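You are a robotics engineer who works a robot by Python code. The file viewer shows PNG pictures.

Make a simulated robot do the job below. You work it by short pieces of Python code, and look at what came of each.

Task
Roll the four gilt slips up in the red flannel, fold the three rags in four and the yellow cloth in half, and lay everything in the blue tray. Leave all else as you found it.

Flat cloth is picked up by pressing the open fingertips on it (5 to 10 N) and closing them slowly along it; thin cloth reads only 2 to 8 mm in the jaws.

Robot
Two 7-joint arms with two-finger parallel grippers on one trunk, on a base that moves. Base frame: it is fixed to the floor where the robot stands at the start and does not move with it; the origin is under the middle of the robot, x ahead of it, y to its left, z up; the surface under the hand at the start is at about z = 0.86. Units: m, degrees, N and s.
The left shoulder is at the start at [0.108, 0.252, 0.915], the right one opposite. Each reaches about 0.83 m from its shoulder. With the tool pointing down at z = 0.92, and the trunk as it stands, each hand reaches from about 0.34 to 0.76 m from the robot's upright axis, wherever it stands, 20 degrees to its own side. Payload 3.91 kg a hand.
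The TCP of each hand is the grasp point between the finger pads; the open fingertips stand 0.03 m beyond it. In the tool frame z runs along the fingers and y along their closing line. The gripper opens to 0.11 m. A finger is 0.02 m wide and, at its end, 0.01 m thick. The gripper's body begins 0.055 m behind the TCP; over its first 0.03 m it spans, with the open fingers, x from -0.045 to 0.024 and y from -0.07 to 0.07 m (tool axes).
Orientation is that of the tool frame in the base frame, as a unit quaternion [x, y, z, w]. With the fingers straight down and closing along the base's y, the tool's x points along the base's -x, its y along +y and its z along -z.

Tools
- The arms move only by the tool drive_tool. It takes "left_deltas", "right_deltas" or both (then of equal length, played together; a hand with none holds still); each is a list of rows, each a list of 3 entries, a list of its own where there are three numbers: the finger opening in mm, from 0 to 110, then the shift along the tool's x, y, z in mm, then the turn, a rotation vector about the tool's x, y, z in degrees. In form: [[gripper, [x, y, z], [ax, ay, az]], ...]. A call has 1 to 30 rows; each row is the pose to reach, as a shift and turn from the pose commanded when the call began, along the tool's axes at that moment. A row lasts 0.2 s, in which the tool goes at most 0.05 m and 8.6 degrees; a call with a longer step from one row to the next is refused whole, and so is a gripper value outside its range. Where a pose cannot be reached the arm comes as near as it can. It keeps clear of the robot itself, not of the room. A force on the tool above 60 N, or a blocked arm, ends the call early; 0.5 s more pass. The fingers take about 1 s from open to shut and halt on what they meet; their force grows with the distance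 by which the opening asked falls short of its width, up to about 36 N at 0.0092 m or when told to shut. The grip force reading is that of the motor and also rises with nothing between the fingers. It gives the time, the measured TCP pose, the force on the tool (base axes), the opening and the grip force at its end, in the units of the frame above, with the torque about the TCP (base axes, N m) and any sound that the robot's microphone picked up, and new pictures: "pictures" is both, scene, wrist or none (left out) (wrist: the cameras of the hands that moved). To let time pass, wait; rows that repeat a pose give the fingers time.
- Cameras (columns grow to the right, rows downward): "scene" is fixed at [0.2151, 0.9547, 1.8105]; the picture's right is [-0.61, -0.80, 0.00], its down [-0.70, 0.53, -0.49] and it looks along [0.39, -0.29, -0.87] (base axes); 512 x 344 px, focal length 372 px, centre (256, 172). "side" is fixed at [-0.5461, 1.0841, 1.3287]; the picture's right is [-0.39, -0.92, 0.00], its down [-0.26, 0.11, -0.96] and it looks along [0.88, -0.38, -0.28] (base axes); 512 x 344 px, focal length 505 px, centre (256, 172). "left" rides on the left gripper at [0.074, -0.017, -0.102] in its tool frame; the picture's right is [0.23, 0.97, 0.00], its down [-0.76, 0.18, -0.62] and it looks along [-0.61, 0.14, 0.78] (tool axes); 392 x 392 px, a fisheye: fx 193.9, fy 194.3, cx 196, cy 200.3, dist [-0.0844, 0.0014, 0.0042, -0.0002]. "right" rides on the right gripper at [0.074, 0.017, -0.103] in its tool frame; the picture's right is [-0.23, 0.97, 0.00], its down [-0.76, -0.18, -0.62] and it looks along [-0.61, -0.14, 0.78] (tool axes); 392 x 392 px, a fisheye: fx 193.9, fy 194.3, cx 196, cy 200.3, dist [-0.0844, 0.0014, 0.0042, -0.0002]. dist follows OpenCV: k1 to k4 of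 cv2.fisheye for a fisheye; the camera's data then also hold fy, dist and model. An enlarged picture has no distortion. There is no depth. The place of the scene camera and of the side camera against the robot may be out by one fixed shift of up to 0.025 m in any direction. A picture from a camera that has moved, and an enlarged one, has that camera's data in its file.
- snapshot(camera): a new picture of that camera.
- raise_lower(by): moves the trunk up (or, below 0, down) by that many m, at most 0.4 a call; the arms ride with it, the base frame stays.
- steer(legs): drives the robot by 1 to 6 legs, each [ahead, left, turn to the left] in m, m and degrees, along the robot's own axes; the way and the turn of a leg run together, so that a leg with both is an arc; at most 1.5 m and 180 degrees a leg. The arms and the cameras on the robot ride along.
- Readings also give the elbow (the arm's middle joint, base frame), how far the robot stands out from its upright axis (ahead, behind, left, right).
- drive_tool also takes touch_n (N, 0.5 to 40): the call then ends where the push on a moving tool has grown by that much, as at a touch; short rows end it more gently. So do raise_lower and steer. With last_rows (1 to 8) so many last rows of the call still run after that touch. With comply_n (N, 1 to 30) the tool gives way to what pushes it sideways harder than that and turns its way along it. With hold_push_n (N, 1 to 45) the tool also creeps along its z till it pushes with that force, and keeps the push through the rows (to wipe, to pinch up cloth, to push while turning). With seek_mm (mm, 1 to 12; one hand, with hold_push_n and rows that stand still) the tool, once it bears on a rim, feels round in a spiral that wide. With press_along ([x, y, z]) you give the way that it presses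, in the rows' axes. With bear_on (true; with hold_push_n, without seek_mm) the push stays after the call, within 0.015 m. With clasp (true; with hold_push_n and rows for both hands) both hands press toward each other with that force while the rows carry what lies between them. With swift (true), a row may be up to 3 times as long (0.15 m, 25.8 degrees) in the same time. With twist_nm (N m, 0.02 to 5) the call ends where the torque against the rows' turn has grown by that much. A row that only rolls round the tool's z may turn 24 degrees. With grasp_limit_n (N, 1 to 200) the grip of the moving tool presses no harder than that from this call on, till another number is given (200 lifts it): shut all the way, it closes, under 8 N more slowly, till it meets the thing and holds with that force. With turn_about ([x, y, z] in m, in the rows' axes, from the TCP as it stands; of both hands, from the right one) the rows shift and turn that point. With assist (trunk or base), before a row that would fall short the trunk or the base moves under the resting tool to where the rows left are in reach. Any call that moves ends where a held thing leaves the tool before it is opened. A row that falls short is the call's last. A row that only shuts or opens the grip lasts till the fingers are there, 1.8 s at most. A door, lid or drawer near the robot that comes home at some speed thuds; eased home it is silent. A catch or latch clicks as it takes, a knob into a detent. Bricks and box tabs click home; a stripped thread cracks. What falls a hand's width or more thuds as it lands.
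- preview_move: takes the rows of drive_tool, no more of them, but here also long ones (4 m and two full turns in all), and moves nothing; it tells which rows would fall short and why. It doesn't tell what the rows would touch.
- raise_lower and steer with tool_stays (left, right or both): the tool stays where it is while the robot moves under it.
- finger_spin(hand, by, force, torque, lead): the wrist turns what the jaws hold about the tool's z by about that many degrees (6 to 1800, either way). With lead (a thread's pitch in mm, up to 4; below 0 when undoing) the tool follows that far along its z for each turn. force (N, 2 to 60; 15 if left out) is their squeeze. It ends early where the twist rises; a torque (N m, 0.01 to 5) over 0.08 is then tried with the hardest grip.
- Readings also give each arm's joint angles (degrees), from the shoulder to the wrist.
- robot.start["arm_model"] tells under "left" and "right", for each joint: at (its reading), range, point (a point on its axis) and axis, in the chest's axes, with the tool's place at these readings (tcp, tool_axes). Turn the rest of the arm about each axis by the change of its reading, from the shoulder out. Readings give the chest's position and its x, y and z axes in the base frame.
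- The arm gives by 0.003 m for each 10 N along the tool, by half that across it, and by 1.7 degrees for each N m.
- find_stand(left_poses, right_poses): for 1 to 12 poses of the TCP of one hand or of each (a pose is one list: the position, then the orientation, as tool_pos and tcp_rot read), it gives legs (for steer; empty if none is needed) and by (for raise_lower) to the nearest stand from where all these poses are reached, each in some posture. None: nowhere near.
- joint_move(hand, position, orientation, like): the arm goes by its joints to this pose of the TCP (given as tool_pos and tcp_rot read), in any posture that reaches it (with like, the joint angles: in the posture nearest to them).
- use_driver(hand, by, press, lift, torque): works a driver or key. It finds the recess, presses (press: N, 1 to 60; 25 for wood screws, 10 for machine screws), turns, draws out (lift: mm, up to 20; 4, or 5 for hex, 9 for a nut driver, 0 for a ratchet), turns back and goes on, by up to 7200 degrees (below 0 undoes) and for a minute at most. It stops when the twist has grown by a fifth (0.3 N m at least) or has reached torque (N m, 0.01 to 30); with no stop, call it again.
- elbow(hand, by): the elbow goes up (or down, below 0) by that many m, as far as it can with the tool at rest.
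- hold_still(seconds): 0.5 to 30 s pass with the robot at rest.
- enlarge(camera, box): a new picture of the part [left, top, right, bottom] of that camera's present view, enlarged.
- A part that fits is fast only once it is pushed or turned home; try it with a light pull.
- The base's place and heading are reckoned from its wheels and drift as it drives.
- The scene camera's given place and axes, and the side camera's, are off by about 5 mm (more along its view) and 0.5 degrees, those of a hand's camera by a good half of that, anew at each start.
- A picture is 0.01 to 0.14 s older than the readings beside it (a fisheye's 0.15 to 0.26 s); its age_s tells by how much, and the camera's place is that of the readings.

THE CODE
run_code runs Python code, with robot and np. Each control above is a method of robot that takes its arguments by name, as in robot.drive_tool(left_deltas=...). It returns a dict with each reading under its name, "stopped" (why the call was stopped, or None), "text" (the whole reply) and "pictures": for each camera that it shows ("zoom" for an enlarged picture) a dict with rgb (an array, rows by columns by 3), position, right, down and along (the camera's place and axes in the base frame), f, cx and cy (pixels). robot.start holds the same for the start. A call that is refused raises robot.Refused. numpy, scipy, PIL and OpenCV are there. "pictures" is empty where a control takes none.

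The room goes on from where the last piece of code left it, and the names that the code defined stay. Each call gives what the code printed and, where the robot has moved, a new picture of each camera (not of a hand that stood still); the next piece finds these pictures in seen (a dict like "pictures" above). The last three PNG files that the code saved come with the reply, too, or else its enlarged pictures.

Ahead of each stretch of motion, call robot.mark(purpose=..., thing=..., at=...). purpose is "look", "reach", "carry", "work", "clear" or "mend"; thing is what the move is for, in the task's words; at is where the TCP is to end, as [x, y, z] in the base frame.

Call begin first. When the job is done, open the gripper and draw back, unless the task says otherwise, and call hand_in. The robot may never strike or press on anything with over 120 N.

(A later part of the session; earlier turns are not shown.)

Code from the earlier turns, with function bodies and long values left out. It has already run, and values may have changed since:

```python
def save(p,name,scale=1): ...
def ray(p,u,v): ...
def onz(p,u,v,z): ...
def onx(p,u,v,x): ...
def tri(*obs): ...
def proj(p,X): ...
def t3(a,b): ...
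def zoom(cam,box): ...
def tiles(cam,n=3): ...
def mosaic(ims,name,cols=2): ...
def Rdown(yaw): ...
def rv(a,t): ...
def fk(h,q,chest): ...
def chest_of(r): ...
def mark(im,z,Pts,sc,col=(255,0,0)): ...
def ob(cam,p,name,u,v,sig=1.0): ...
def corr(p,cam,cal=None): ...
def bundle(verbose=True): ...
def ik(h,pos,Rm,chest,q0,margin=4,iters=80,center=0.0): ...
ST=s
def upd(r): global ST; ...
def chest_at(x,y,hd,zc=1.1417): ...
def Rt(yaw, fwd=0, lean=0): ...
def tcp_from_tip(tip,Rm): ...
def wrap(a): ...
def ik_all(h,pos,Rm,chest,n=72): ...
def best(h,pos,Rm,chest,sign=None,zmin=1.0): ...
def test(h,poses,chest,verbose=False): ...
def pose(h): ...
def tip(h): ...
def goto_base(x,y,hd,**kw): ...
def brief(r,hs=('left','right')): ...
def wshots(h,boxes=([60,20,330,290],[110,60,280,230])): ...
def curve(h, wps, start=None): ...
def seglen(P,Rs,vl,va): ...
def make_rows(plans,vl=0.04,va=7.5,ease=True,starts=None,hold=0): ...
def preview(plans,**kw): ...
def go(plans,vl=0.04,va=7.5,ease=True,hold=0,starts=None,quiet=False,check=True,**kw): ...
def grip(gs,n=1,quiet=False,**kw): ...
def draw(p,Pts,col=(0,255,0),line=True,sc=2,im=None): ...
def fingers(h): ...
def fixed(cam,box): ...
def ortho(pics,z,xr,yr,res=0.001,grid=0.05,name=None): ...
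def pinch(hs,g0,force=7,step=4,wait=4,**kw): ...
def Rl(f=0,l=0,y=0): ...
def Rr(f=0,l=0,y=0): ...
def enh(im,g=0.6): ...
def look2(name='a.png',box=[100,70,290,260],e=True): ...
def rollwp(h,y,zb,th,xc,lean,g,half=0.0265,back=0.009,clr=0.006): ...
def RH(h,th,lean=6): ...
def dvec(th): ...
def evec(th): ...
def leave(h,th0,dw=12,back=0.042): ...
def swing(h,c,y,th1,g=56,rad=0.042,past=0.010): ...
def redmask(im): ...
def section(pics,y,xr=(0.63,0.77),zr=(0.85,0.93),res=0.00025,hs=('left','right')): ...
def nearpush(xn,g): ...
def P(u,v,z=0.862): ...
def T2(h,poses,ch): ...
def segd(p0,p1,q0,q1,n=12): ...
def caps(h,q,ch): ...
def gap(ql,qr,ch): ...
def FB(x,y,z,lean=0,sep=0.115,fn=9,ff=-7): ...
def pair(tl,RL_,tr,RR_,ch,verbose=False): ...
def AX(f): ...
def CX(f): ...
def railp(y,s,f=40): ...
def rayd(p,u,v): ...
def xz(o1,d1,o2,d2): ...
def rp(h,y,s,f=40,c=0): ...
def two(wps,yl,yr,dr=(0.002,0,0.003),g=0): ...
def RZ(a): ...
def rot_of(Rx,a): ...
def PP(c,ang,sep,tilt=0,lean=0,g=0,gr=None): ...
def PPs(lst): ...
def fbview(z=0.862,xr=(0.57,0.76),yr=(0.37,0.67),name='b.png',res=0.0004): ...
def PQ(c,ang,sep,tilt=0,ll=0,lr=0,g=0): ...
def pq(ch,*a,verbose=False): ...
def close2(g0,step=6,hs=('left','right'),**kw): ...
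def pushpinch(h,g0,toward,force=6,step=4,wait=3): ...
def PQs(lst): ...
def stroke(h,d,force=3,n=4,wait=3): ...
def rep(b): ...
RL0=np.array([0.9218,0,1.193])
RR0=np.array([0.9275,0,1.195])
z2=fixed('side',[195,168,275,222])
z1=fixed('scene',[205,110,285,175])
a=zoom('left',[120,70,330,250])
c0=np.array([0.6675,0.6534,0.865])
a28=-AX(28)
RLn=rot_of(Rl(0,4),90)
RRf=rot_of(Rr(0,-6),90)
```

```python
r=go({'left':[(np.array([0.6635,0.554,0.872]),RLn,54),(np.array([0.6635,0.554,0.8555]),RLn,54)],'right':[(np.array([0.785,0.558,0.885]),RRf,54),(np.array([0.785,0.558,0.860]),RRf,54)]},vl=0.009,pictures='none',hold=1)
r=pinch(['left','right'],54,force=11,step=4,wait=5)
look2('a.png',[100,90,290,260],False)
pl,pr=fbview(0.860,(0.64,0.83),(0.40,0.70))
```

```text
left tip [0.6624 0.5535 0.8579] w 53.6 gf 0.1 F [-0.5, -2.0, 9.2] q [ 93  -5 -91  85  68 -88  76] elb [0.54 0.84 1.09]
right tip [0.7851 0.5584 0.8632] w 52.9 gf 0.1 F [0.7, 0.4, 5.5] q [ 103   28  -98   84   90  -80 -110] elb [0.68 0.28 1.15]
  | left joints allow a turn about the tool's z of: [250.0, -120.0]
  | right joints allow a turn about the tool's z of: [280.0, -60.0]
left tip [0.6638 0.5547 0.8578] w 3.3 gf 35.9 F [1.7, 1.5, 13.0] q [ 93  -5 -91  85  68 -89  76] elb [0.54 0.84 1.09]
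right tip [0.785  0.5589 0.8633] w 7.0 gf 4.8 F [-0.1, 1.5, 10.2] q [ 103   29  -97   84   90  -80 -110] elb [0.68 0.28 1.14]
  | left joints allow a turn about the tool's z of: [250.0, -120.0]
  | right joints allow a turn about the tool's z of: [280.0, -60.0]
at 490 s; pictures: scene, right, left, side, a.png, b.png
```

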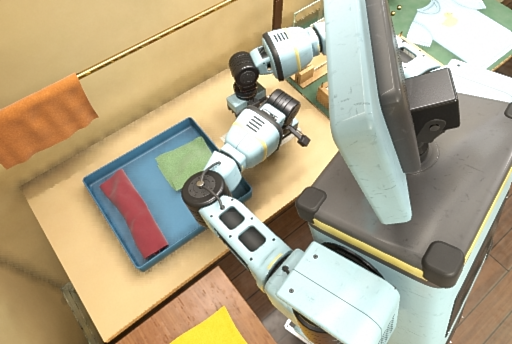

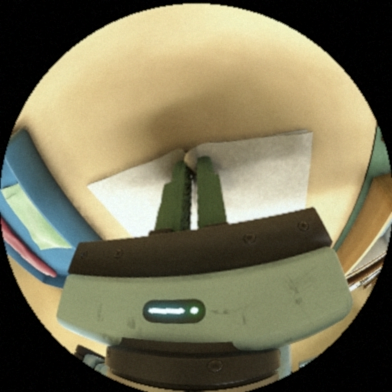

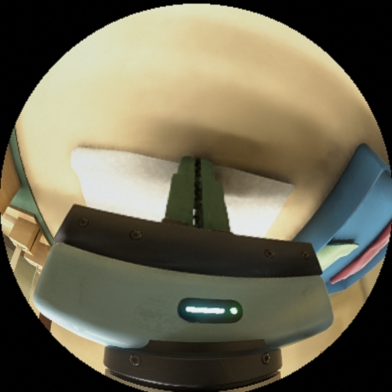

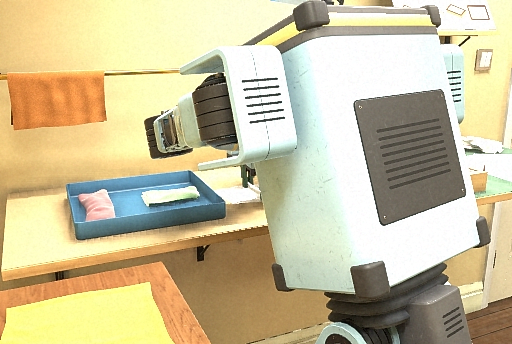

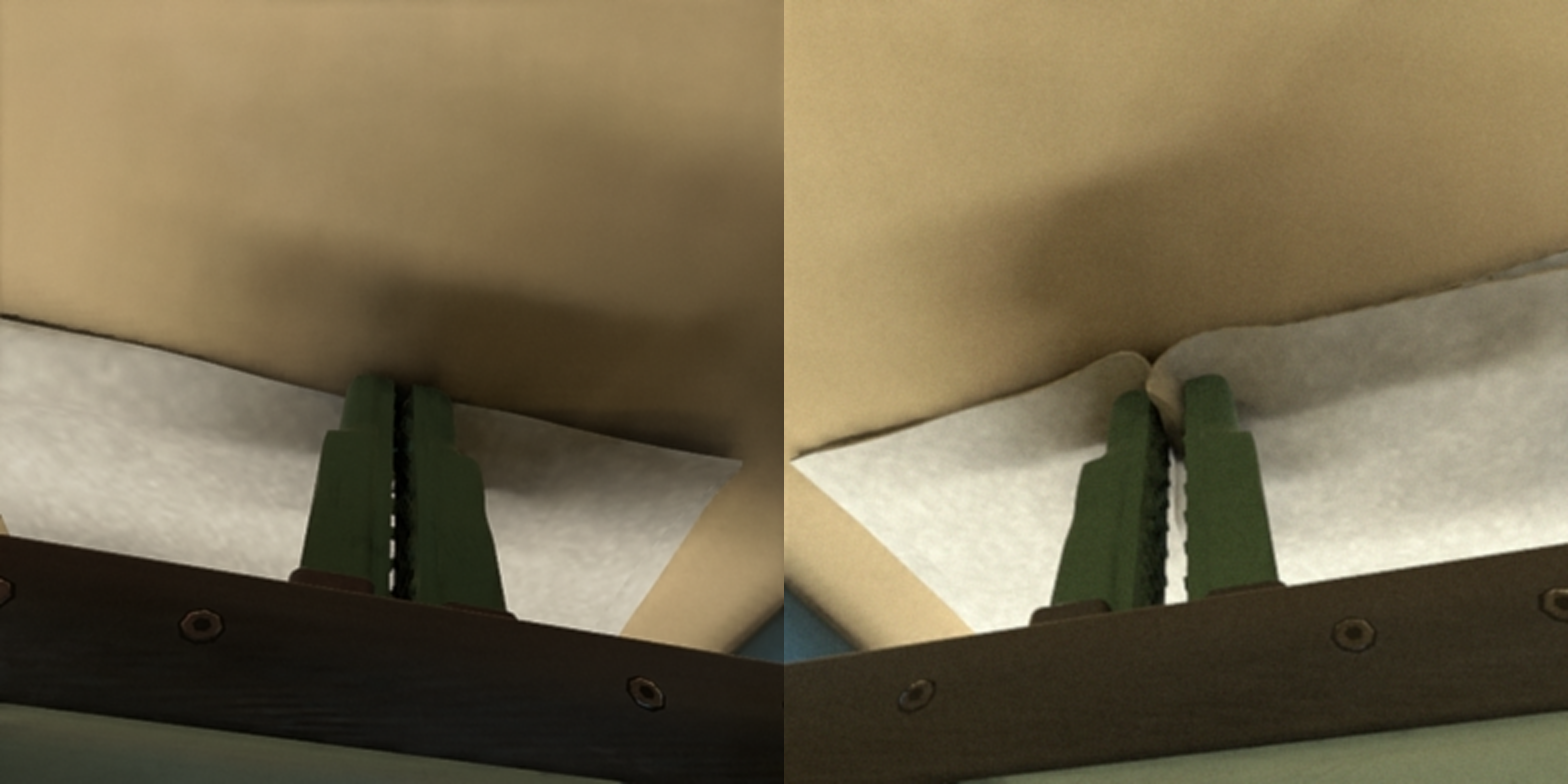

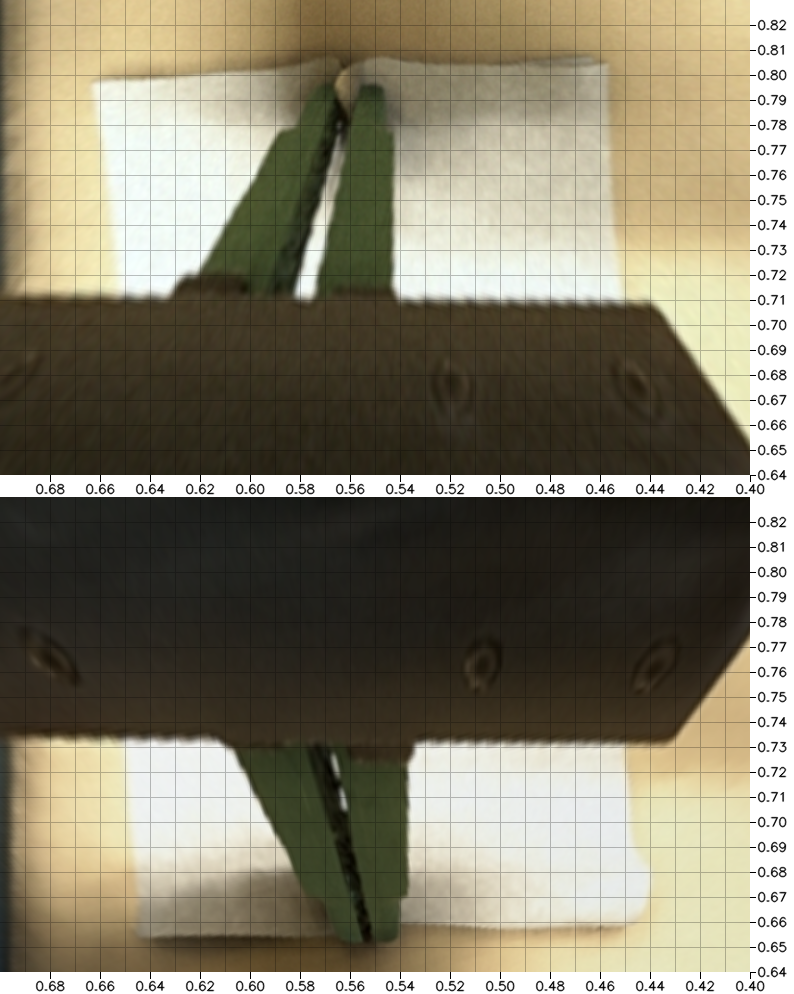

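```python
robot.mark(purpose='work',thing='white rag',at=[0.665,0.555,1.06])
tl,tr=tip('left'),tip('right')
r=go({'left':[(tl+np.array([0,0,0.014]),RLn,0),(tl+np.array([0,0,0.06]),RLn,0)],'right':[(tr+np.array([0,0,0.014]),RRf,0),(tr+np.array([0,0,0.06]),RRf,0)]},vl=0.009,pictures='none')
look2('a.png',[90,80,300,260],False)
```

```text
left tip [0.6641 0.5542 0.9141] w 3.3 gf 36.0 F [1.3, -0.2, 0.3] q [ 97  -5 -86  88  72 -94  76] elb [0.55 0.85 1.11]
right tip [0.7845 0.5573 0.9176] w 4.1 gf 36.0 F [-1.0, -0.5, -0.5] q [ 107   30  -94   87   93  -86 -109] elb [0.69 0.28 1.17]
  | left joints allow a turn about the tool's z of: [250.0, -110.0]
  | right joints allow a turn about the tool's z of: [280.0, -60.0]
at 492 s; pictures: scene, right, left, side, a.png
```

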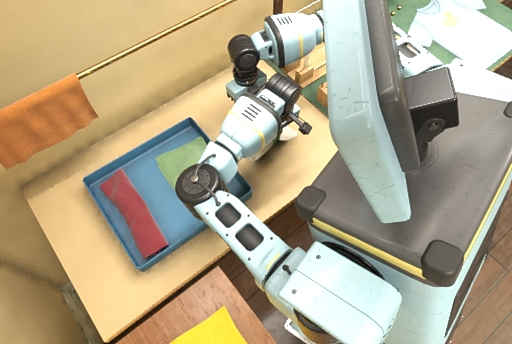

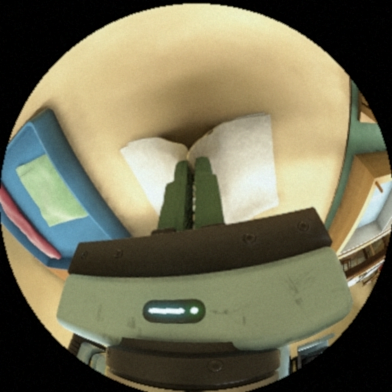

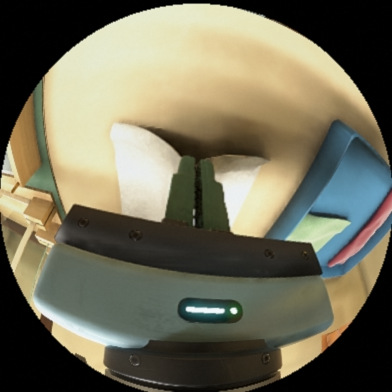

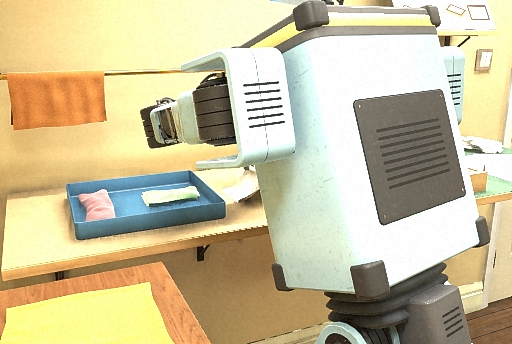

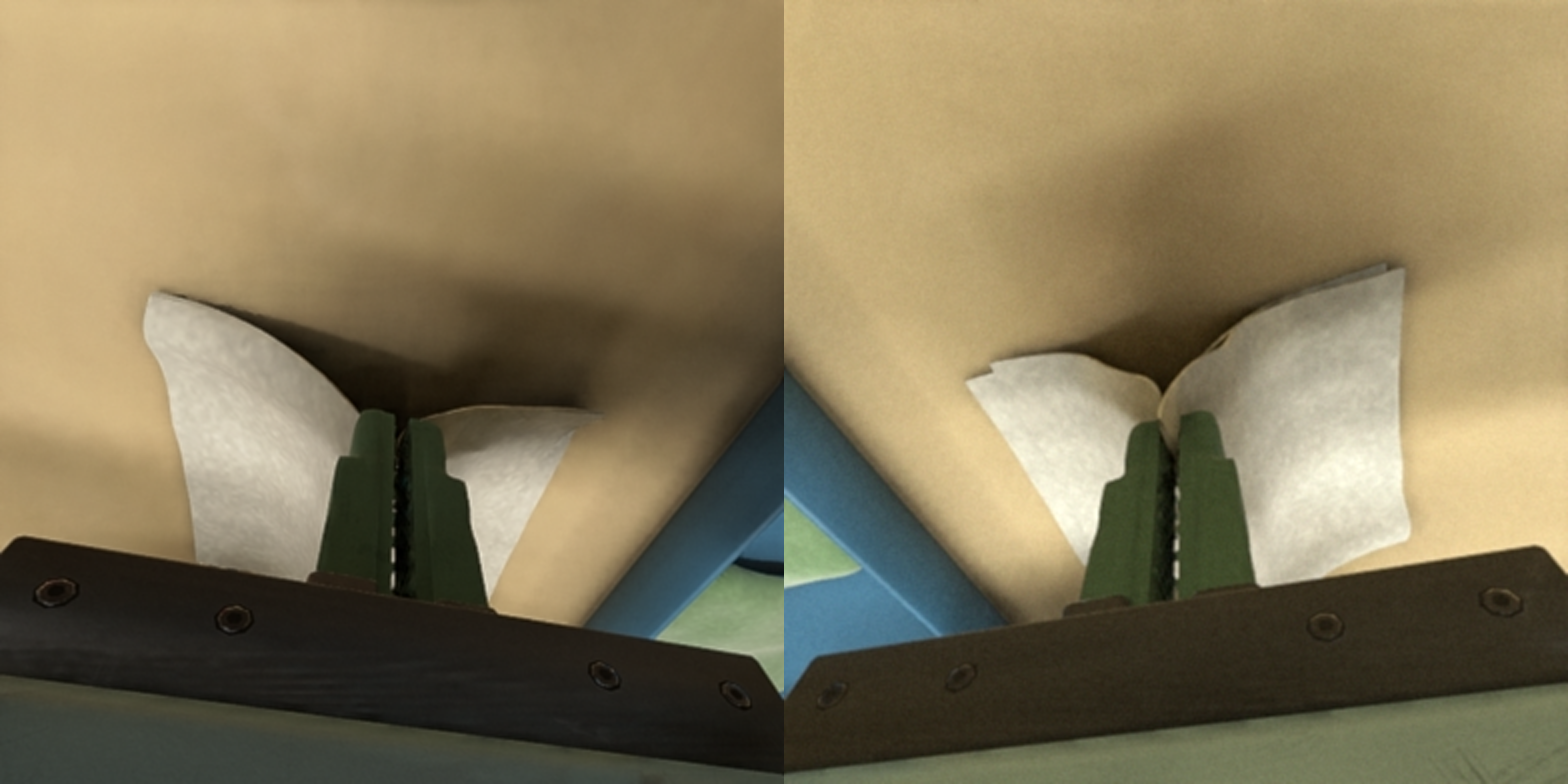

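```python
robot.mark(purpose='carry',thing='white rag',at=[0.735,0.87,0.92])
sep=0.1203; DR=np.array([0.0005,0,0.0035])
yc=0.81
plan=PQs([((0.7243,0.556,0.97),181,sep,0,4,-6),((0.728,0.57,1.04),176,sep,0,4,-6),((0.76,0.68,1.06),135,sep,2,4,-6),((0.82,0.785,1.04),98,sep,6,4,-6),((0.862,yc,1.003),90,sep,9,4,-6)])
r=go(plan,vl=0.022,va=6,pictures='none')
z2=fixed('side',[110,120,240,225]); save(z2,'z2.png',2)
look2('a.png',[130,70,270,230],False)
```

```text
left tip [0.861  0.8713 1.0008] w 3.0 gf 36.0 F [0.1, -1.3, 0.7] q [109  15 -79  50  82 -87 -70] elb [0.53 0.96 1.18]
right tip [0.8627 0.7511 1.0049] w 4.1 gf 36.2 F [-0.2, 1.2, -0.2] q [116  -4 -95  45  92 -80 -27] elb [0.66 0.47 1.22]
  | left joints allow a turn about the tool's z of: [100.0, -240.0]
  | right joints allow a turn about the tool's z of: [200.0, -140.0]
at 499 s; pictures: scene, right, left, side, z2.png, a.png
```

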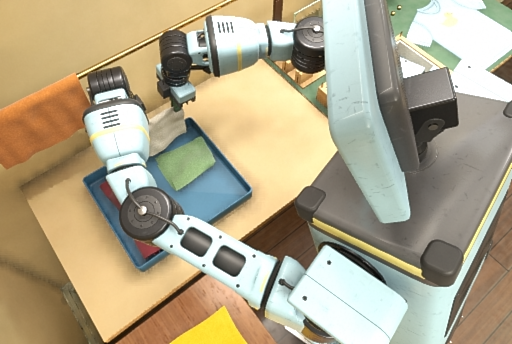

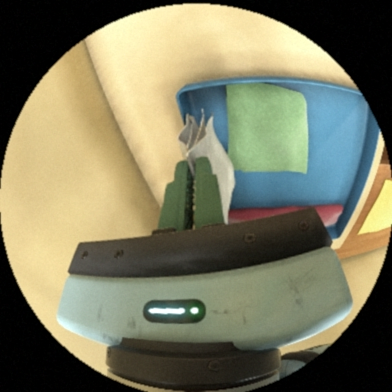

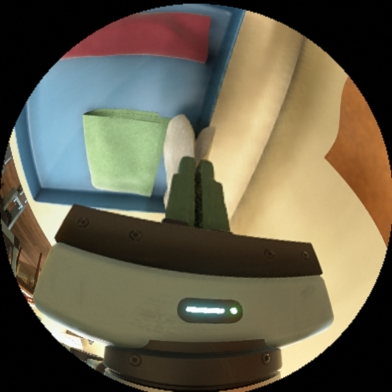

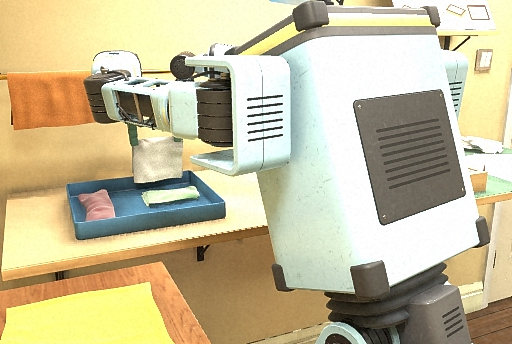

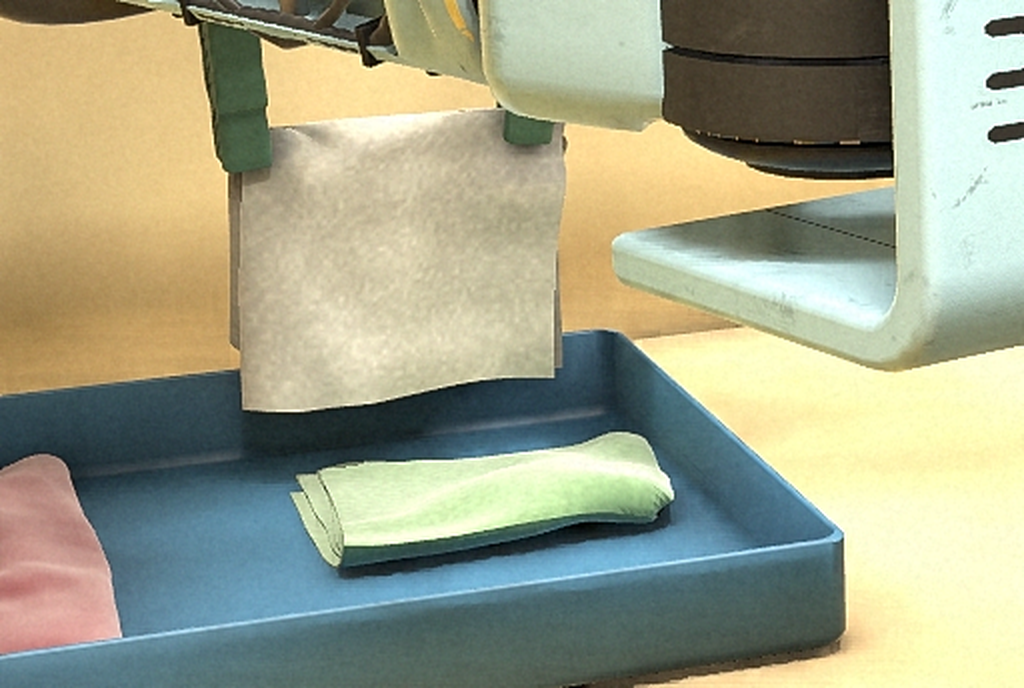

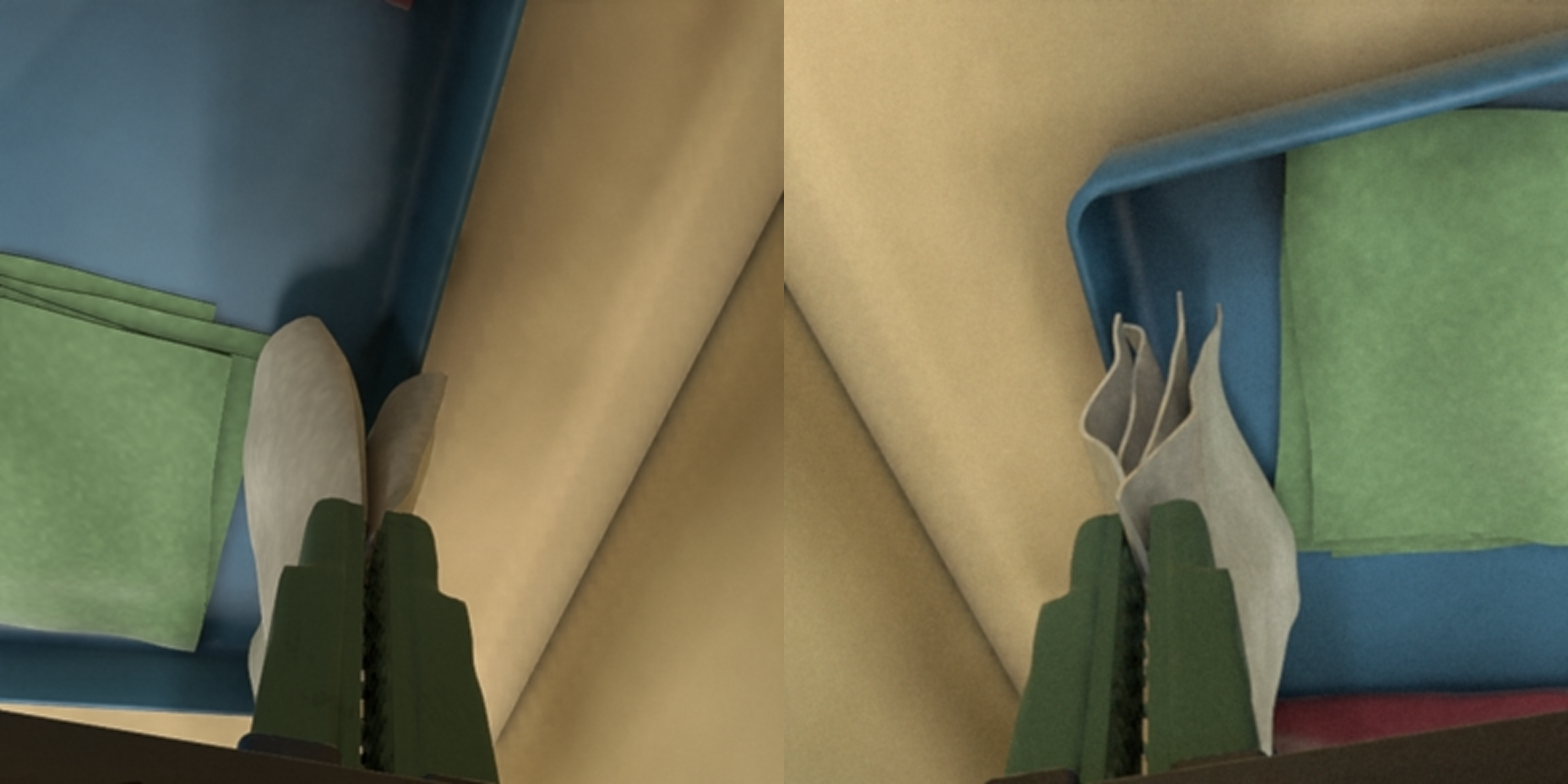

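```python
print(onx(z2,242/2,409/2,0.85),onx(z2,554/2,377/2,0.855))
plan=PQs([((0.859,yc,0.985),90,sep,11,4,-6),((0.849,yc,0.968),90,sep,15,4,-6),((0.818,yc,0.945),90,sep,22,4,-6),((0.775,yc,0.915),90,sep,31,4,-6),((0.744,yc,0.892),90,sep,38,4,-6)])
r=go(plan,vl=0.011,va=5,pictures='none')
z2=fixed('side',[110,150,240,235]); save(z2,'z2.png',2)
look2('a.png',[110,90,290,240],False)
```

```text
[0.85   0.8809 0.8945] [0.855  0.7417 0.8911]
left tip [0.7445 0.8691 0.8926] w 3.0 gf 36.4 F [0.8, -1.3, 0.8] q [ 88  48 -83 112  42 -60 -33] elb [0.39 1.1  1.1 ]
right tip [0.7444 0.7492 0.8965] w 4.1 gf 35.5 F [0.1, 1.4, 0.9] q [ 116   -2 -116   94   54  -74   31] elb [0.67 0.46 1.2 ]
  | left joints allow a turn about the tool's z of: [190.0, -280.0]
  | right joints allow a turn about the tool's z of: [200.0, -120.0]
at 503 s; pictures: scene, right, left, side, z2.png, a.png
```

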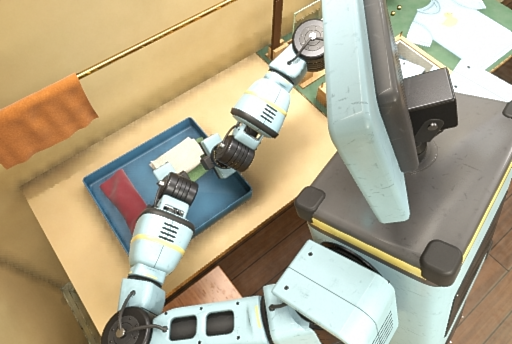

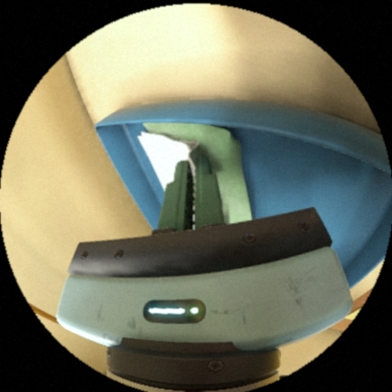

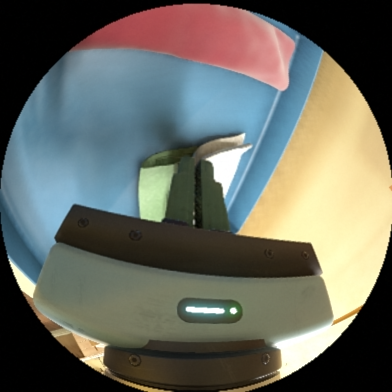

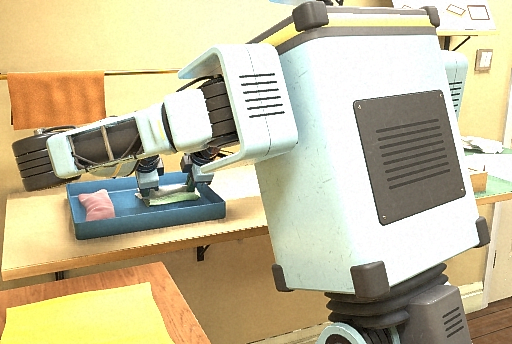

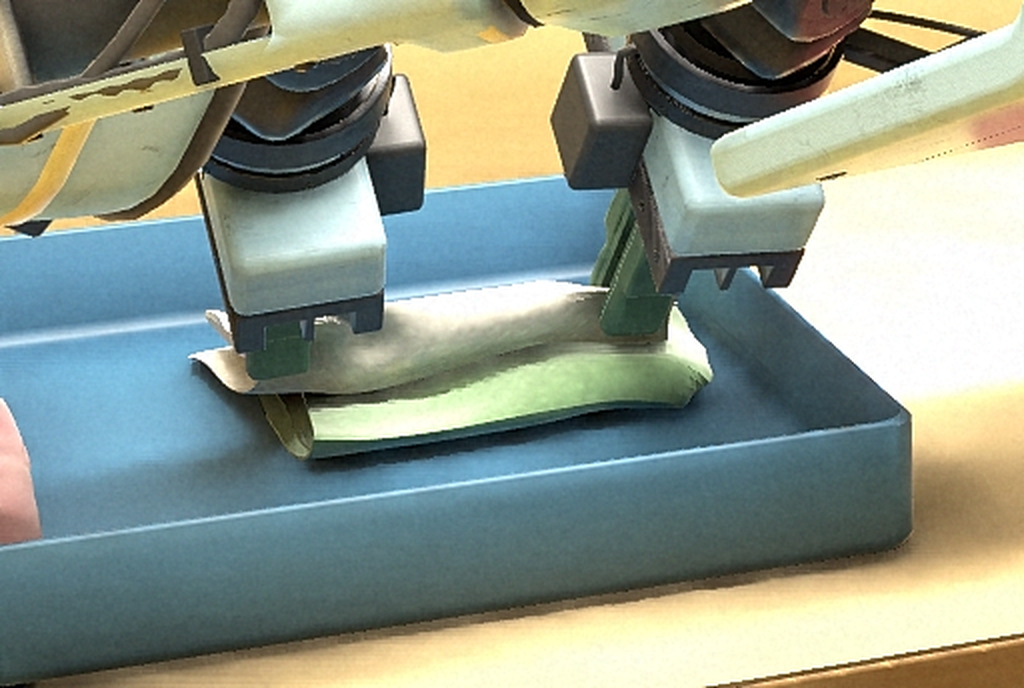

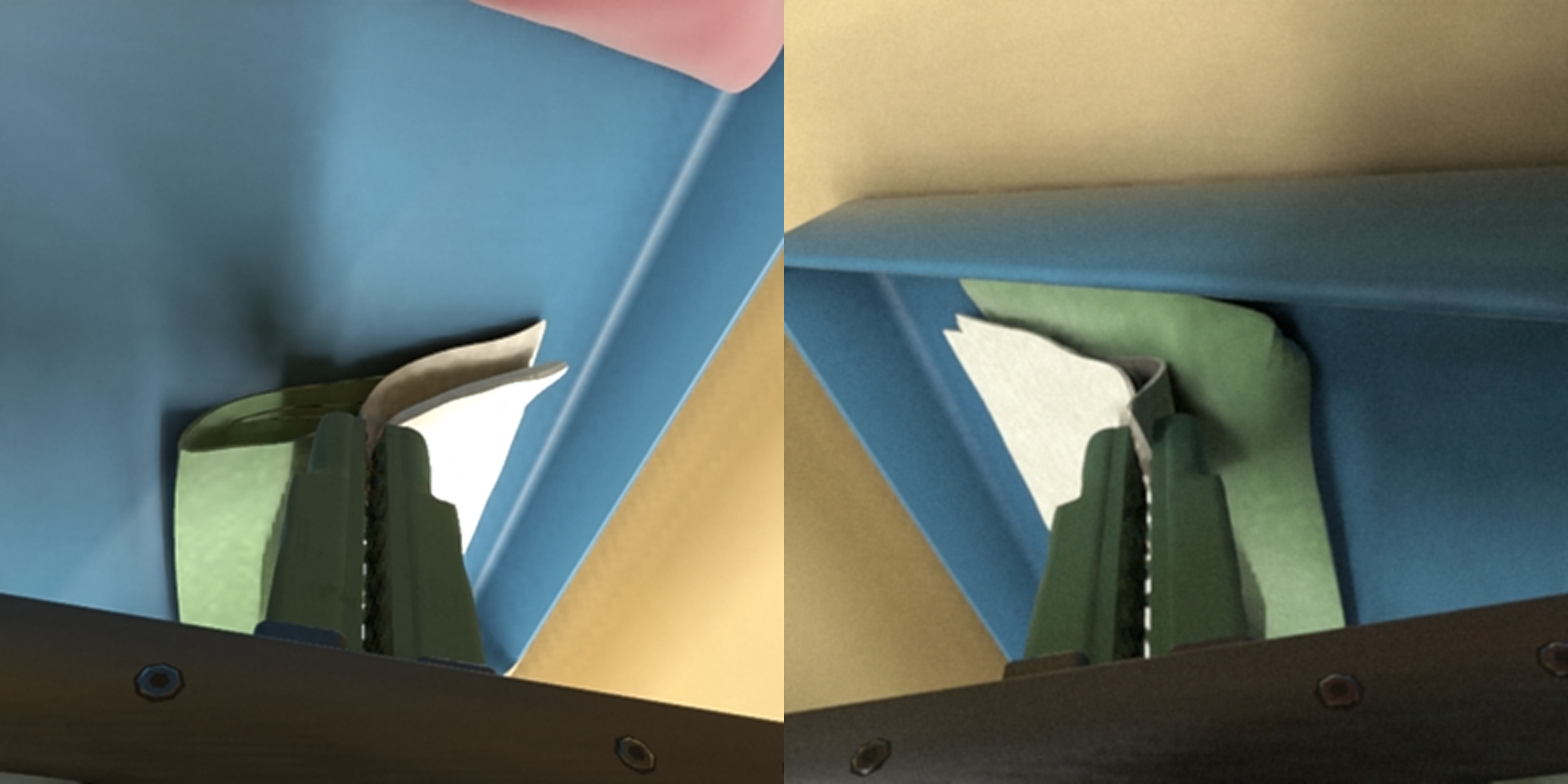

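```python
import inspect
print(yc,sep,DR,RL0,RR0)
print(tip('left'),tip('right'))
```

```text
0.81 0.1203 [0.0005 0.     0.0035] [0.9218 0.     1.193 ] [0.9275 0.     1.195 ]
[0.7445 0.8691 0.8926] [0.7444 0.7492 0.8965]
at 503 s; pictures: none, as the robot has not moved
```

```python
c0=np.array([0.744,yc,0.892])
robot.mark(purpose='clear',thing='white rag',at=[0.76,0.80,1.0])
r=go(PQs([(c0+np.array([.002,0,.0015]),90,sep,38,4,-6,14),(c0-AX(38)*.006+np.array([.003,0,.002]),90,sep,38,4,-6,24),(c0-AX(38)*.035,90,sep,38,4,-6,26)]),vl=0.012)
r=go(PQs([(c0+np.array([-.02,0,.065]),90,.13,28,4,-6,30),((0.76,0.80,1.0),90,.17,15,2,-2,40)]))
p=fixed('side',[130,170,210,222]); save(p,'s.png',1)
p2=fixed('scene',[75,110,265,280]); save(p2,'c.png',1)
```

```text
left tip [0.7222 0.8702 0.9197] w 27.0 gf 0.0 F [1.4, -0.6, 1.0] q [ 89  51 -82 118  45 -63 -32] elb [0.37 1.11 1.11]
right tip [0.7226 0.7504 0.9227] w 24.4 gf 0.0 F [-0.2, 0.4, 1.0] q [ 118   -2 -114   98   56  -78   33] elb [0.67 0.46 1.22]
  | left joints allow a turn about the tool's z of: [180.0, -280.0]
  | right joints allow a turn about the tool's z of: [200.0, -120.0]
left tip [0.7598 0.8844 1.0004] w 41.1 gf 0.1 F [0.2, -0.1, 0.8] q [105  38 -78  94  78 -86 -50] elb [0.45 1.07 1.17]
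right tip [0.7609 0.714  1.0034] w 40.7 gf 0.0 F [-0.1, 0.1, 0.1] q [ 122    8 -100   86   87  -81    3] elb [0.68 0.4  1.25]
  | left joints allow a turn about the tool's z of: [120.0, -230.0]
  | right joints allow a turn about the tool's z of: [170.0, -170.0]
at 507 s; pictures: scene, right, left, side, s.png, c.png
```

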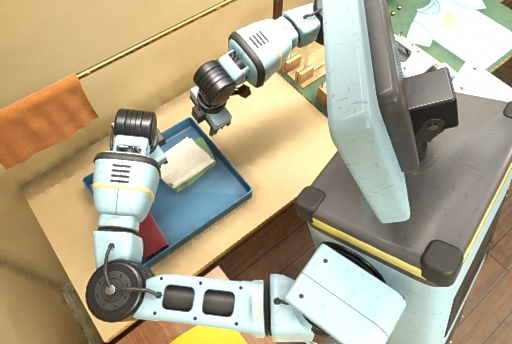

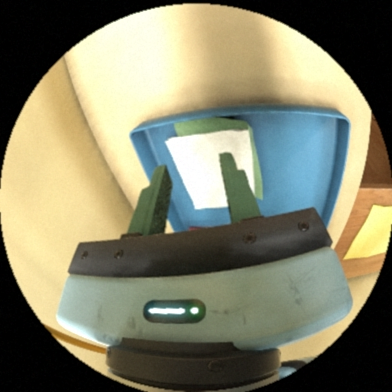

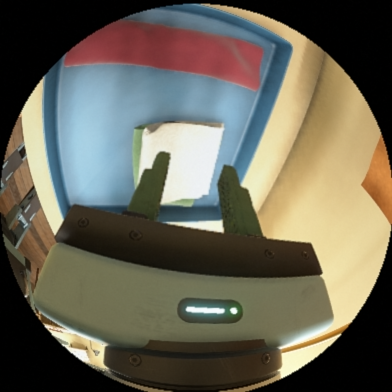

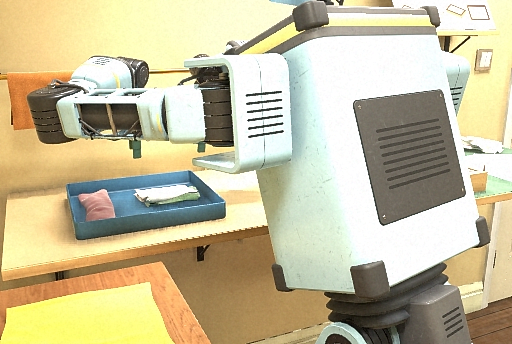

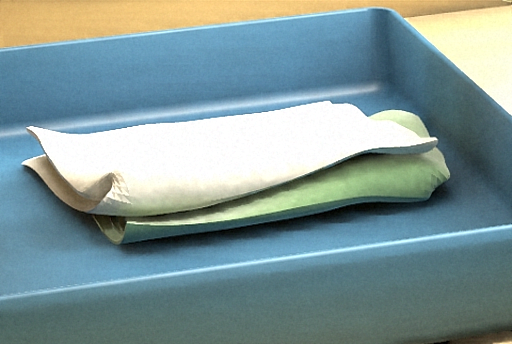

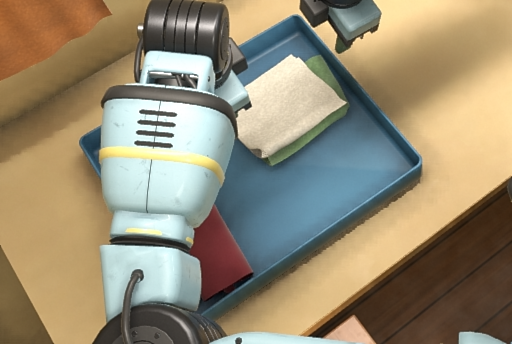

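```python
pl=zoom('left',[110,100,250,240]); save(pl,'l.png',1)
pr=zoom('right',[140,100,280,240]); save(pr,'r.png',1)
p=fixed('side',[130,175,205,215]); save(p,'s.png',1)
print(ST['robot x, y, heading'], [k for k in ST])
```

```text
[0.2462, 0.5613, 15.3] ['stopped', 'text', 'clock', 'left_tool_pos', 'left_tcp_rot', 'left_contact_force', 'left_wrist_torque', 'left_gripper_width', 'left_grip_force', 'left_joint angles', 'left_elbow', 'right_tool_pos', 'right_tcp_rot', 'right_contact_force', 'right_wrist_torque', 'right_gripper_width', 'right_grip_force', 'right_joint angles', 'right_elbow', 'trunk travel left (down, up)', 'robot x, y, heading', 'stands out', 'chest position', 'chest axes', 'pictures', 'arm_model', "right joints allow a turn about the tool's z of", 'stopped in row 4 (right hand)', 'left_mean force', 'right_mean force', 'stopped in row 6 (right hand)', "left joints allow a turn about the tool's z of", 'stopped in row 4 (left hand)', 'stopped in row 5 (left hand)', 'stopped in row 9 (left hand)', 'stopped in row 18 (left hand)', 'stopped in row 1 (right hand)', 'stopped in row 6 (left hand)', 'stopped in row 7 (left hand)']
at 507 s; pictures: l.png, r.png, s.png
```

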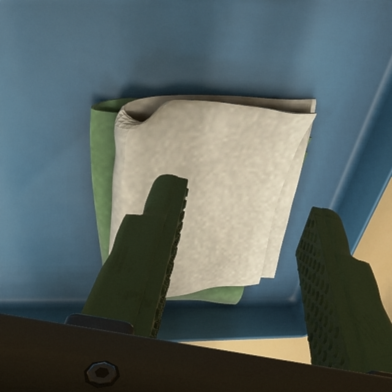

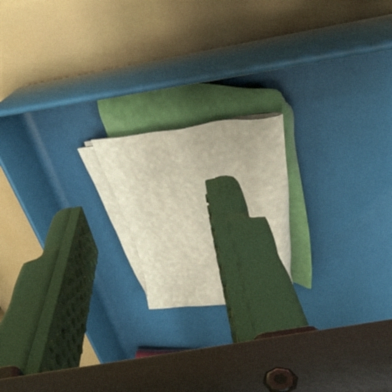

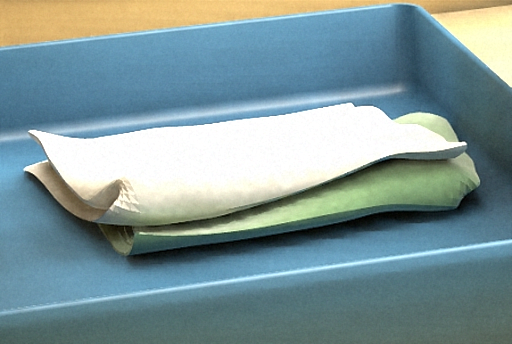

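```python
print(ST['stands out'],ST['trunk travel left (down, up)'],ST['chest position'])
for b in [(0.246,0.561,15.3),(0.28,0.60,30),(0.28,0.60,35),(0.30,0.60,30),(0.28,0.62,35),(0.28,0.60,25)]:
    for zc in (1.196,1.26):
        ch=chest_at(*b,zc)
        out=[]
        for tf in (25,32,40):
            out.append(pq(ch,(0.924+0.009*np.sin(np.radians(tf)),1.05,1.193-0.009),90,0.205,tf,0,0))
        out.append(pq(ch,(0.884,1.05,1.26),90,0.205,30,0,0))
        out.append(pq(ch,(0.84,1.05,1.30),90,0.205,25,0,0))
        print(b,zc,out)
```

```text
[0.62, 0.28, 0.51, 0.34] [-0.449, 0.066] [0.2742, 0.5721, 1.1974]
(0.246, 0.561, 15.3) 1.196 ['L-- R--', 'L-- R--', 'L-- R--', 'L-- R--', 'L-- R--']
(0.246, 0.561, 15.3) 1.26 ['L-- R--', 'L-- R--', 'L-- R--', 'L-- R--', 'L-- R--']
(0.28, 0.6, 30) 1.196 ['L-- R--', 'L-- R--', 'L-- R--', 'L-- R--', 'L-- R--']
(0.28, 0.6, 30) 1.26 ['L-- R--', 'L-- R--', 'L-- R--', 'L-- R--', 'L-- R--']
(0.28, 0.6, 35) 1.196 ['L-- R--', 'L-- R--', 'L-- R14', 'L-- R--', 'L-- R--']
(0.28, 0.6, 35) 1.26 ['L-- R--', 'L-- R--', 'L-- R15', 'L-- R--', 'L-- R--']
(0.3, 0.6, 30) 1.196 ['L-- R--', 'L-- R--', 'L-- R--', 'L-- R--', 'L-- R--']
(0.3, 0.6, 30) 1.26 ['L-- R--', 'L-- R--', 'L-- R--', 'L-- R--', 'L-- R--']
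(0.28, 0.62, 35) 1.196 ['L-- R--', 'L-- R16', 'L-- R21', 'L-- R--', 'L-- R--']
(0.28, 0.62, 35) 1.26 ['L-- R--', 'L-- R18', 'L-- R22', 'L-- R16', 'L-- R12']
(0.28, 0.6, 25) 1.196 ['L-- R--', 'L-- R--', 'L-- R--', 'L-- R--', 'L-- R--']
(0.28, 0.6, 25) 1.26 ['L-- R--', 'L-- R--', 'L-- R--', 'L-- R--', 'L-- R--']
at 507 s; pictures: none, as the robot has not moved
```

```python
print(robot.start['stands out'])
from PIL import Image
Image.fromarray(robot.start['pictures']['side']['rgb']).resize((1024,688)).save('a.png')
Image.fromarray(robot.start['pictures']['scene']['rgb']).resize((1024,688)).save('b.png')
p=list(robot.snapshot(camera='scene')['pictures'].values())[0]
Image.fromarray(p['rgb']).resize((1024,688)).save('c.png')
```

```text
[0.55, 0.32, 0.58, 0.31]
at 507 s; pictures: a.png, b.png, c.png
```

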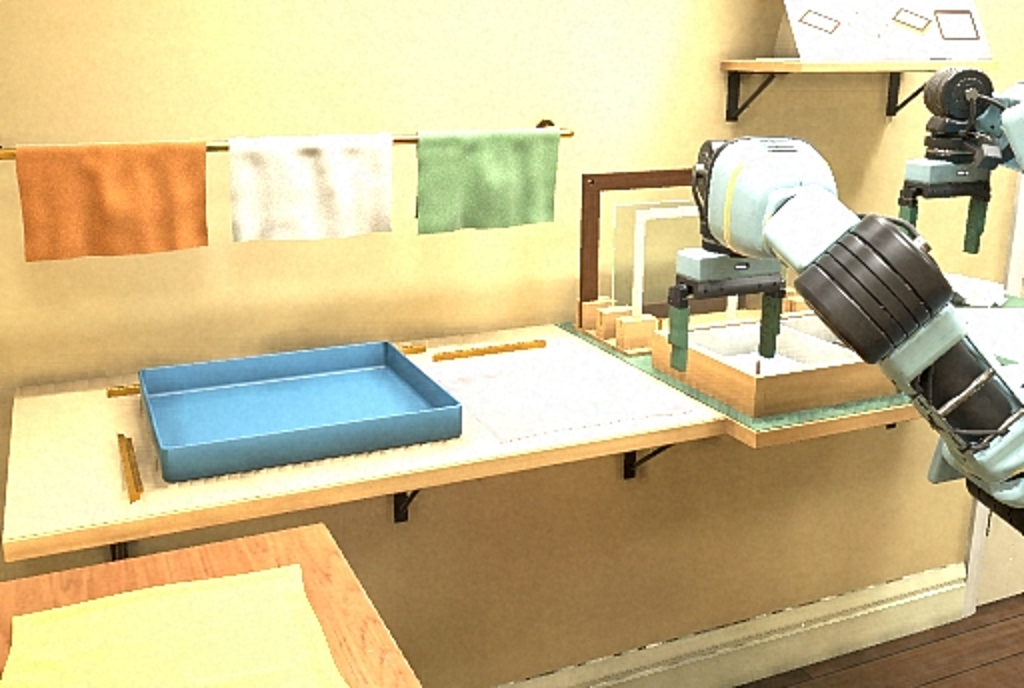

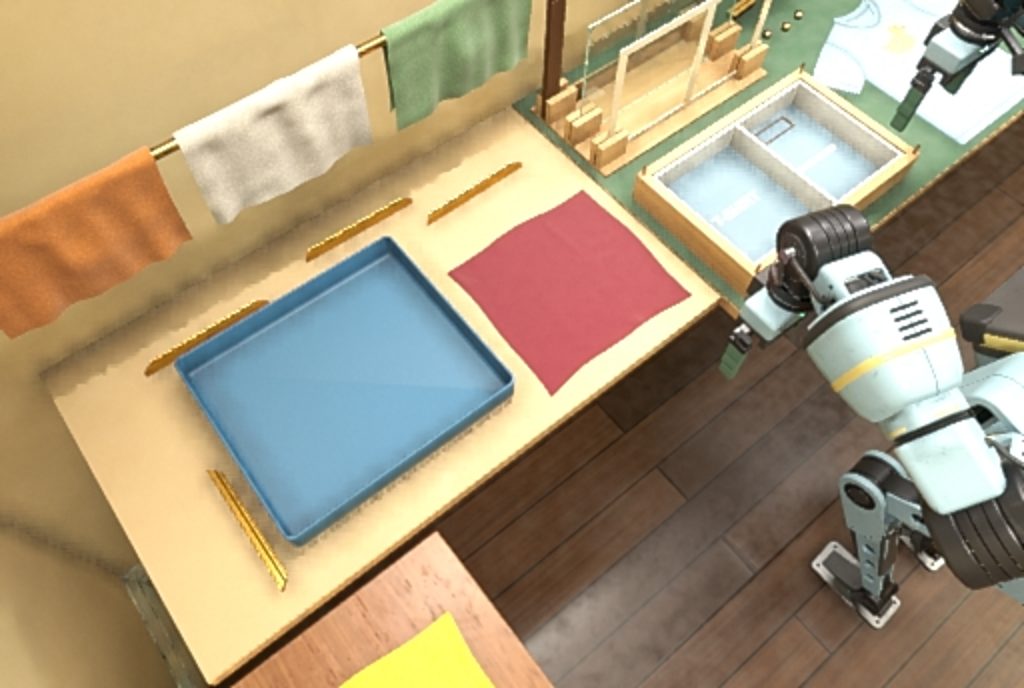

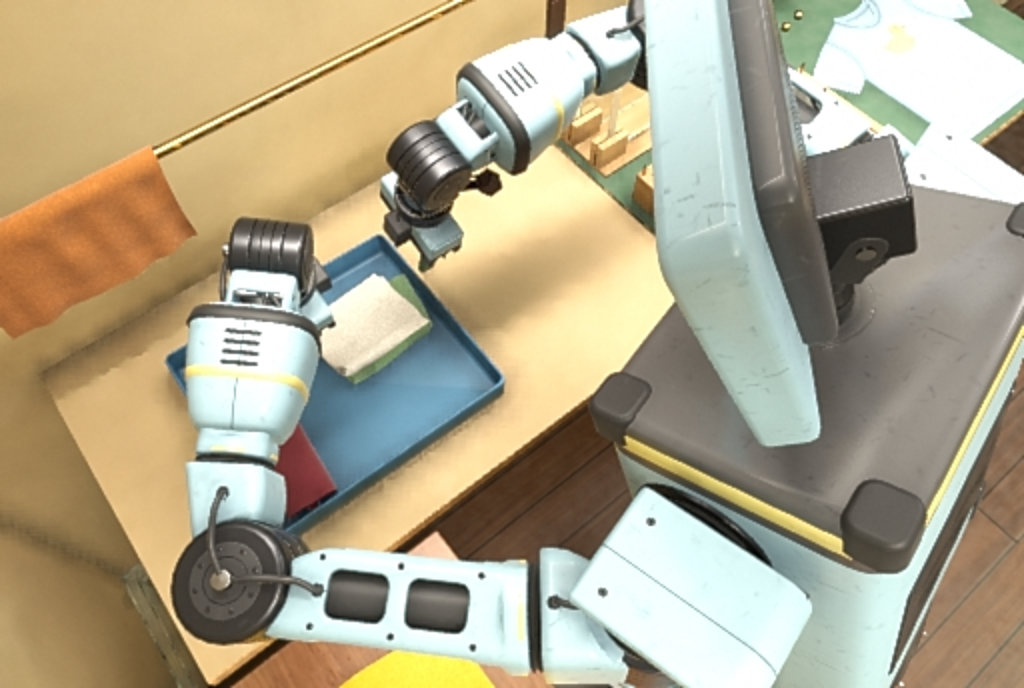

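```python
import itertools,time
t0=time.time()
for b in [(0.30,0.60,15),(0.30,0.60,20),(0.30,0.62,18),(0.31,0.63,15)]:
    for zc in (1.26,):
        ch=chest_at(*b,zc)
        for tf,ll,lr in [(32,-20,-20),(40,-10,-10),(40,-15,-15),(40,-20,-20),(46,-8,-12),(46,-15,-15),(52,0,-6),(52,-8,-10)]:
            out=[pq(ch,(0.924+0.009*np.sin(np.radians(tf)),1.05,1.193-0.007),90,0.205,tf,ll,lr),
                 pq(ch,np.array([0.924,1.05,1.193])-AX(tf)*0.06,90,0.205,tf,ll,lr),
                 pq(ch,(0.882,1.04,1.26),90,0.205,tf,ll,lr),pq(ch,(0.84,1.0,1.30),90,0.205,tf-5,ll,lr)]
            print(b,zc,tf,ll,lr,out)
print(time.time()-t0)
```

```text
(0.3, 0.6, 15) 1.26 32 -20 -20 ['L45 R--', 'L39 R--', 'L36 R--', 'L27 R9 g87']
(0.3, 0.6, 15) 1.26 40 -10 -10 ['L52 R--', 'L44 R--', 'L42 R--', 'L34 R2 g95']
(0.3, 0.6, 15) 1.26 40 -15 -15 ['L50 R--', 'L43 R--', 'L41 R-5 g92', 'L32 R7 g92']
(0.3, 0.6, 15) 1.26 40 -20 -20 ['L49 R--', 'L43 R0 g87', 'L40 R2 g87', 'L30 R12 g87']
(0.3, 0.6, 15) 1.26 46 -8 -12 ['L56 R--', 'L50 R-7 g110', 'L47 R-5 g110', 'L38 R6 g110']
(0.3, 0.6, 15) 1.26 46 -15 -15 ['L55 R--', 'L48 R-2 g92', 'L46 R0 g92', 'L36 R9 g92']
(0.3, 0.6, 15) 1.26 52 0 -6 ['L62 R--', 'L56 R-16 g118', 'L53 R-15 g118', 'L43 R2 g118']
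(0.3, 0.6, 15) 1.26 52 -8 -10 ['L60 R--', 'L54 R-5 g102', 'L51 R-4 g102', 'L41 R6 g102']
(0.3, 0.6, 20) 1.26 32 -20 -20 ['L39 R0 g87', 'L40 R4 g87', 'L38 R8 g87', 'L30 R18 g87']
(0.3, 0.6, 20) 1.26 40 -10 -10 ['L47 R--', 'L46 R-4 g95', 'L43 R0 g95', 'L36 R10 g95']
(0.3, 0.6, 20) 1.26 40 -15 -15 ['L50 R0 g92', 'L45 R4 g92', 'L43 R6 g92', 'L34 R15 g92']
(0.3, 0.6, 20) 1.26 40 -20 -20 ['L51 R8 g87', 'L45 R10 g87', 'L42 R11 g87', 'L32 R19 g87']
(0.3, 0.6, 20) 1.26 46 -8 -12 ['L54 R0 g110', 'L50 R4 g110', 'L48 R5 g110', 'L39 R14 g110']
(0.3, 0.6, 20) 1.26 46 -15 -15 ['L55 R4 g92', 'L48 R7 g92', 'L46 R8 g92', 'L38 R16 g92']
(0.3, 0.6, 20) 1.26 52 0 -6 ['L54 R--', 'L58 R0 g118', 'L54 R0 g118', 'L45 R10 g118']
(0.3, 0.6, 20) 1.26 52 -8 -10 ['L60 R0 g102', 'L56 R3 g102', 'L53 R5 g102', 'L43 R13 g102']
(0.3, 0.62, 18) 1.26 32 -20 -20 ['L46 R5 g87', 'L38 R7 g87', 'L36 R10 g87', 'L29 R19 g87']
(0.3, 0.62, 18) 1.26 40 -10 -10 ['L52 R--', 'L45 R0 g95', 'L43 R2 g95', 'L34 R12 g95']
(0.3, 0.62, 18) 1.26 40 -15 -15 ['L50 R4 g92', 'L43 R6 g92', 'L41 R8 g92', 'L33 R17 g92']
(0.3, 0.62, 18) 1.26 40 -20 -20 ['L49 R10 g87', 'L42 R11 g87', 'L40 R13 g87', 'L31 R21 g87']
(0.3, 0.62, 18) 1.26 46 -8 -12 ['L56 R3 g110', 'L50 R6 g110', 'L47 R7 g110', 'L39 R15 g110']
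(0.3, 0.62, 18) 1.26 46 -15 -15 ['L55 R7 g92', 'L48 R9 g92', 'L46 R10 g92', 'L36 R18 g92']
(0.3, 0.62, 18) 1.26 52 0 -6 ['L62 R-2 g118', 'L57 R1 g118', 'L54 R3 g118', 'L44 R11 g118']
(0.3, 0.62, 18) 1.26 52 -8 -10 ['L60 R3 g102', 'L54 R5 g102', 'L52 R7 g102', 'L41 R15 g102']
(0.31, 0.63, 15) 1.26 32 -20 -20 ['L43 R3 g87', 'L37 R5 g87', 'L35 R8 g87', 'L25 R17 g87']
(0.31, 0.63, 15) 1.26 40 -10 -10 ['L50 R--', 'L43 R0 g95', 'L40 R1 g95', 'L31 R11 g95']
(0.31, 0.63, 15) 1.26 40 -15 -15 ['L48 R2 g92', 'L42 R5 g92', 'L40 R7 g92', 'L30 R15 g92']
(0.31, 0.63, 15) 1.26 40 -20 -20 ['L46 R8 g87', 'L41 R9 g87', 'L38 R11 g87', 'L29 R19 g87']
(0.31, 0.63, 15) 1.26 46 -8 -12 ['L55 R1 g110', 'L48 R4 g110', 'L45 R5 g110', 'L35 R13 g110']
(0.31, 0.63, 15) 1.26 46 -15 -15 ['L53 R5 g92', 'L46 R7 g92', 'L43 R8 g92', 'L34 R16 g92']
(0.31, 0.63, 15) 1.26 52 0 -6 ['L61 R-3 g118', 'L56 R0 g118', 'L53 R1 g118', 'L43 R9 g118']
(0.31, 0.63, 15) 1.26 52 -8 -10 ['L59 R1 g102', 'L53 R4 g102', 'L50 R5 g102', 'L40 R13 g102']
0.19663763046264648
at 507 s; pictures: none, as the robot has not moved
```

```python
p=fixed('side',[230,180,512,344]); save(p,'a.png',2)
p=fixed('side',[0,55,120,145]); save(p,'b.png',2)
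p=fixed('scene',[0,60,120,180]); save(p,'c.png',2)
print(ST['chest axes'])
```

```text
[[0.9022, 0.2427, -0.3564], [-0.2598, 0.9657, 0.0001], [0.3442, 0.0925, 0.9343]]
at 507 s; pictures: a.png, b.png, c.png
```

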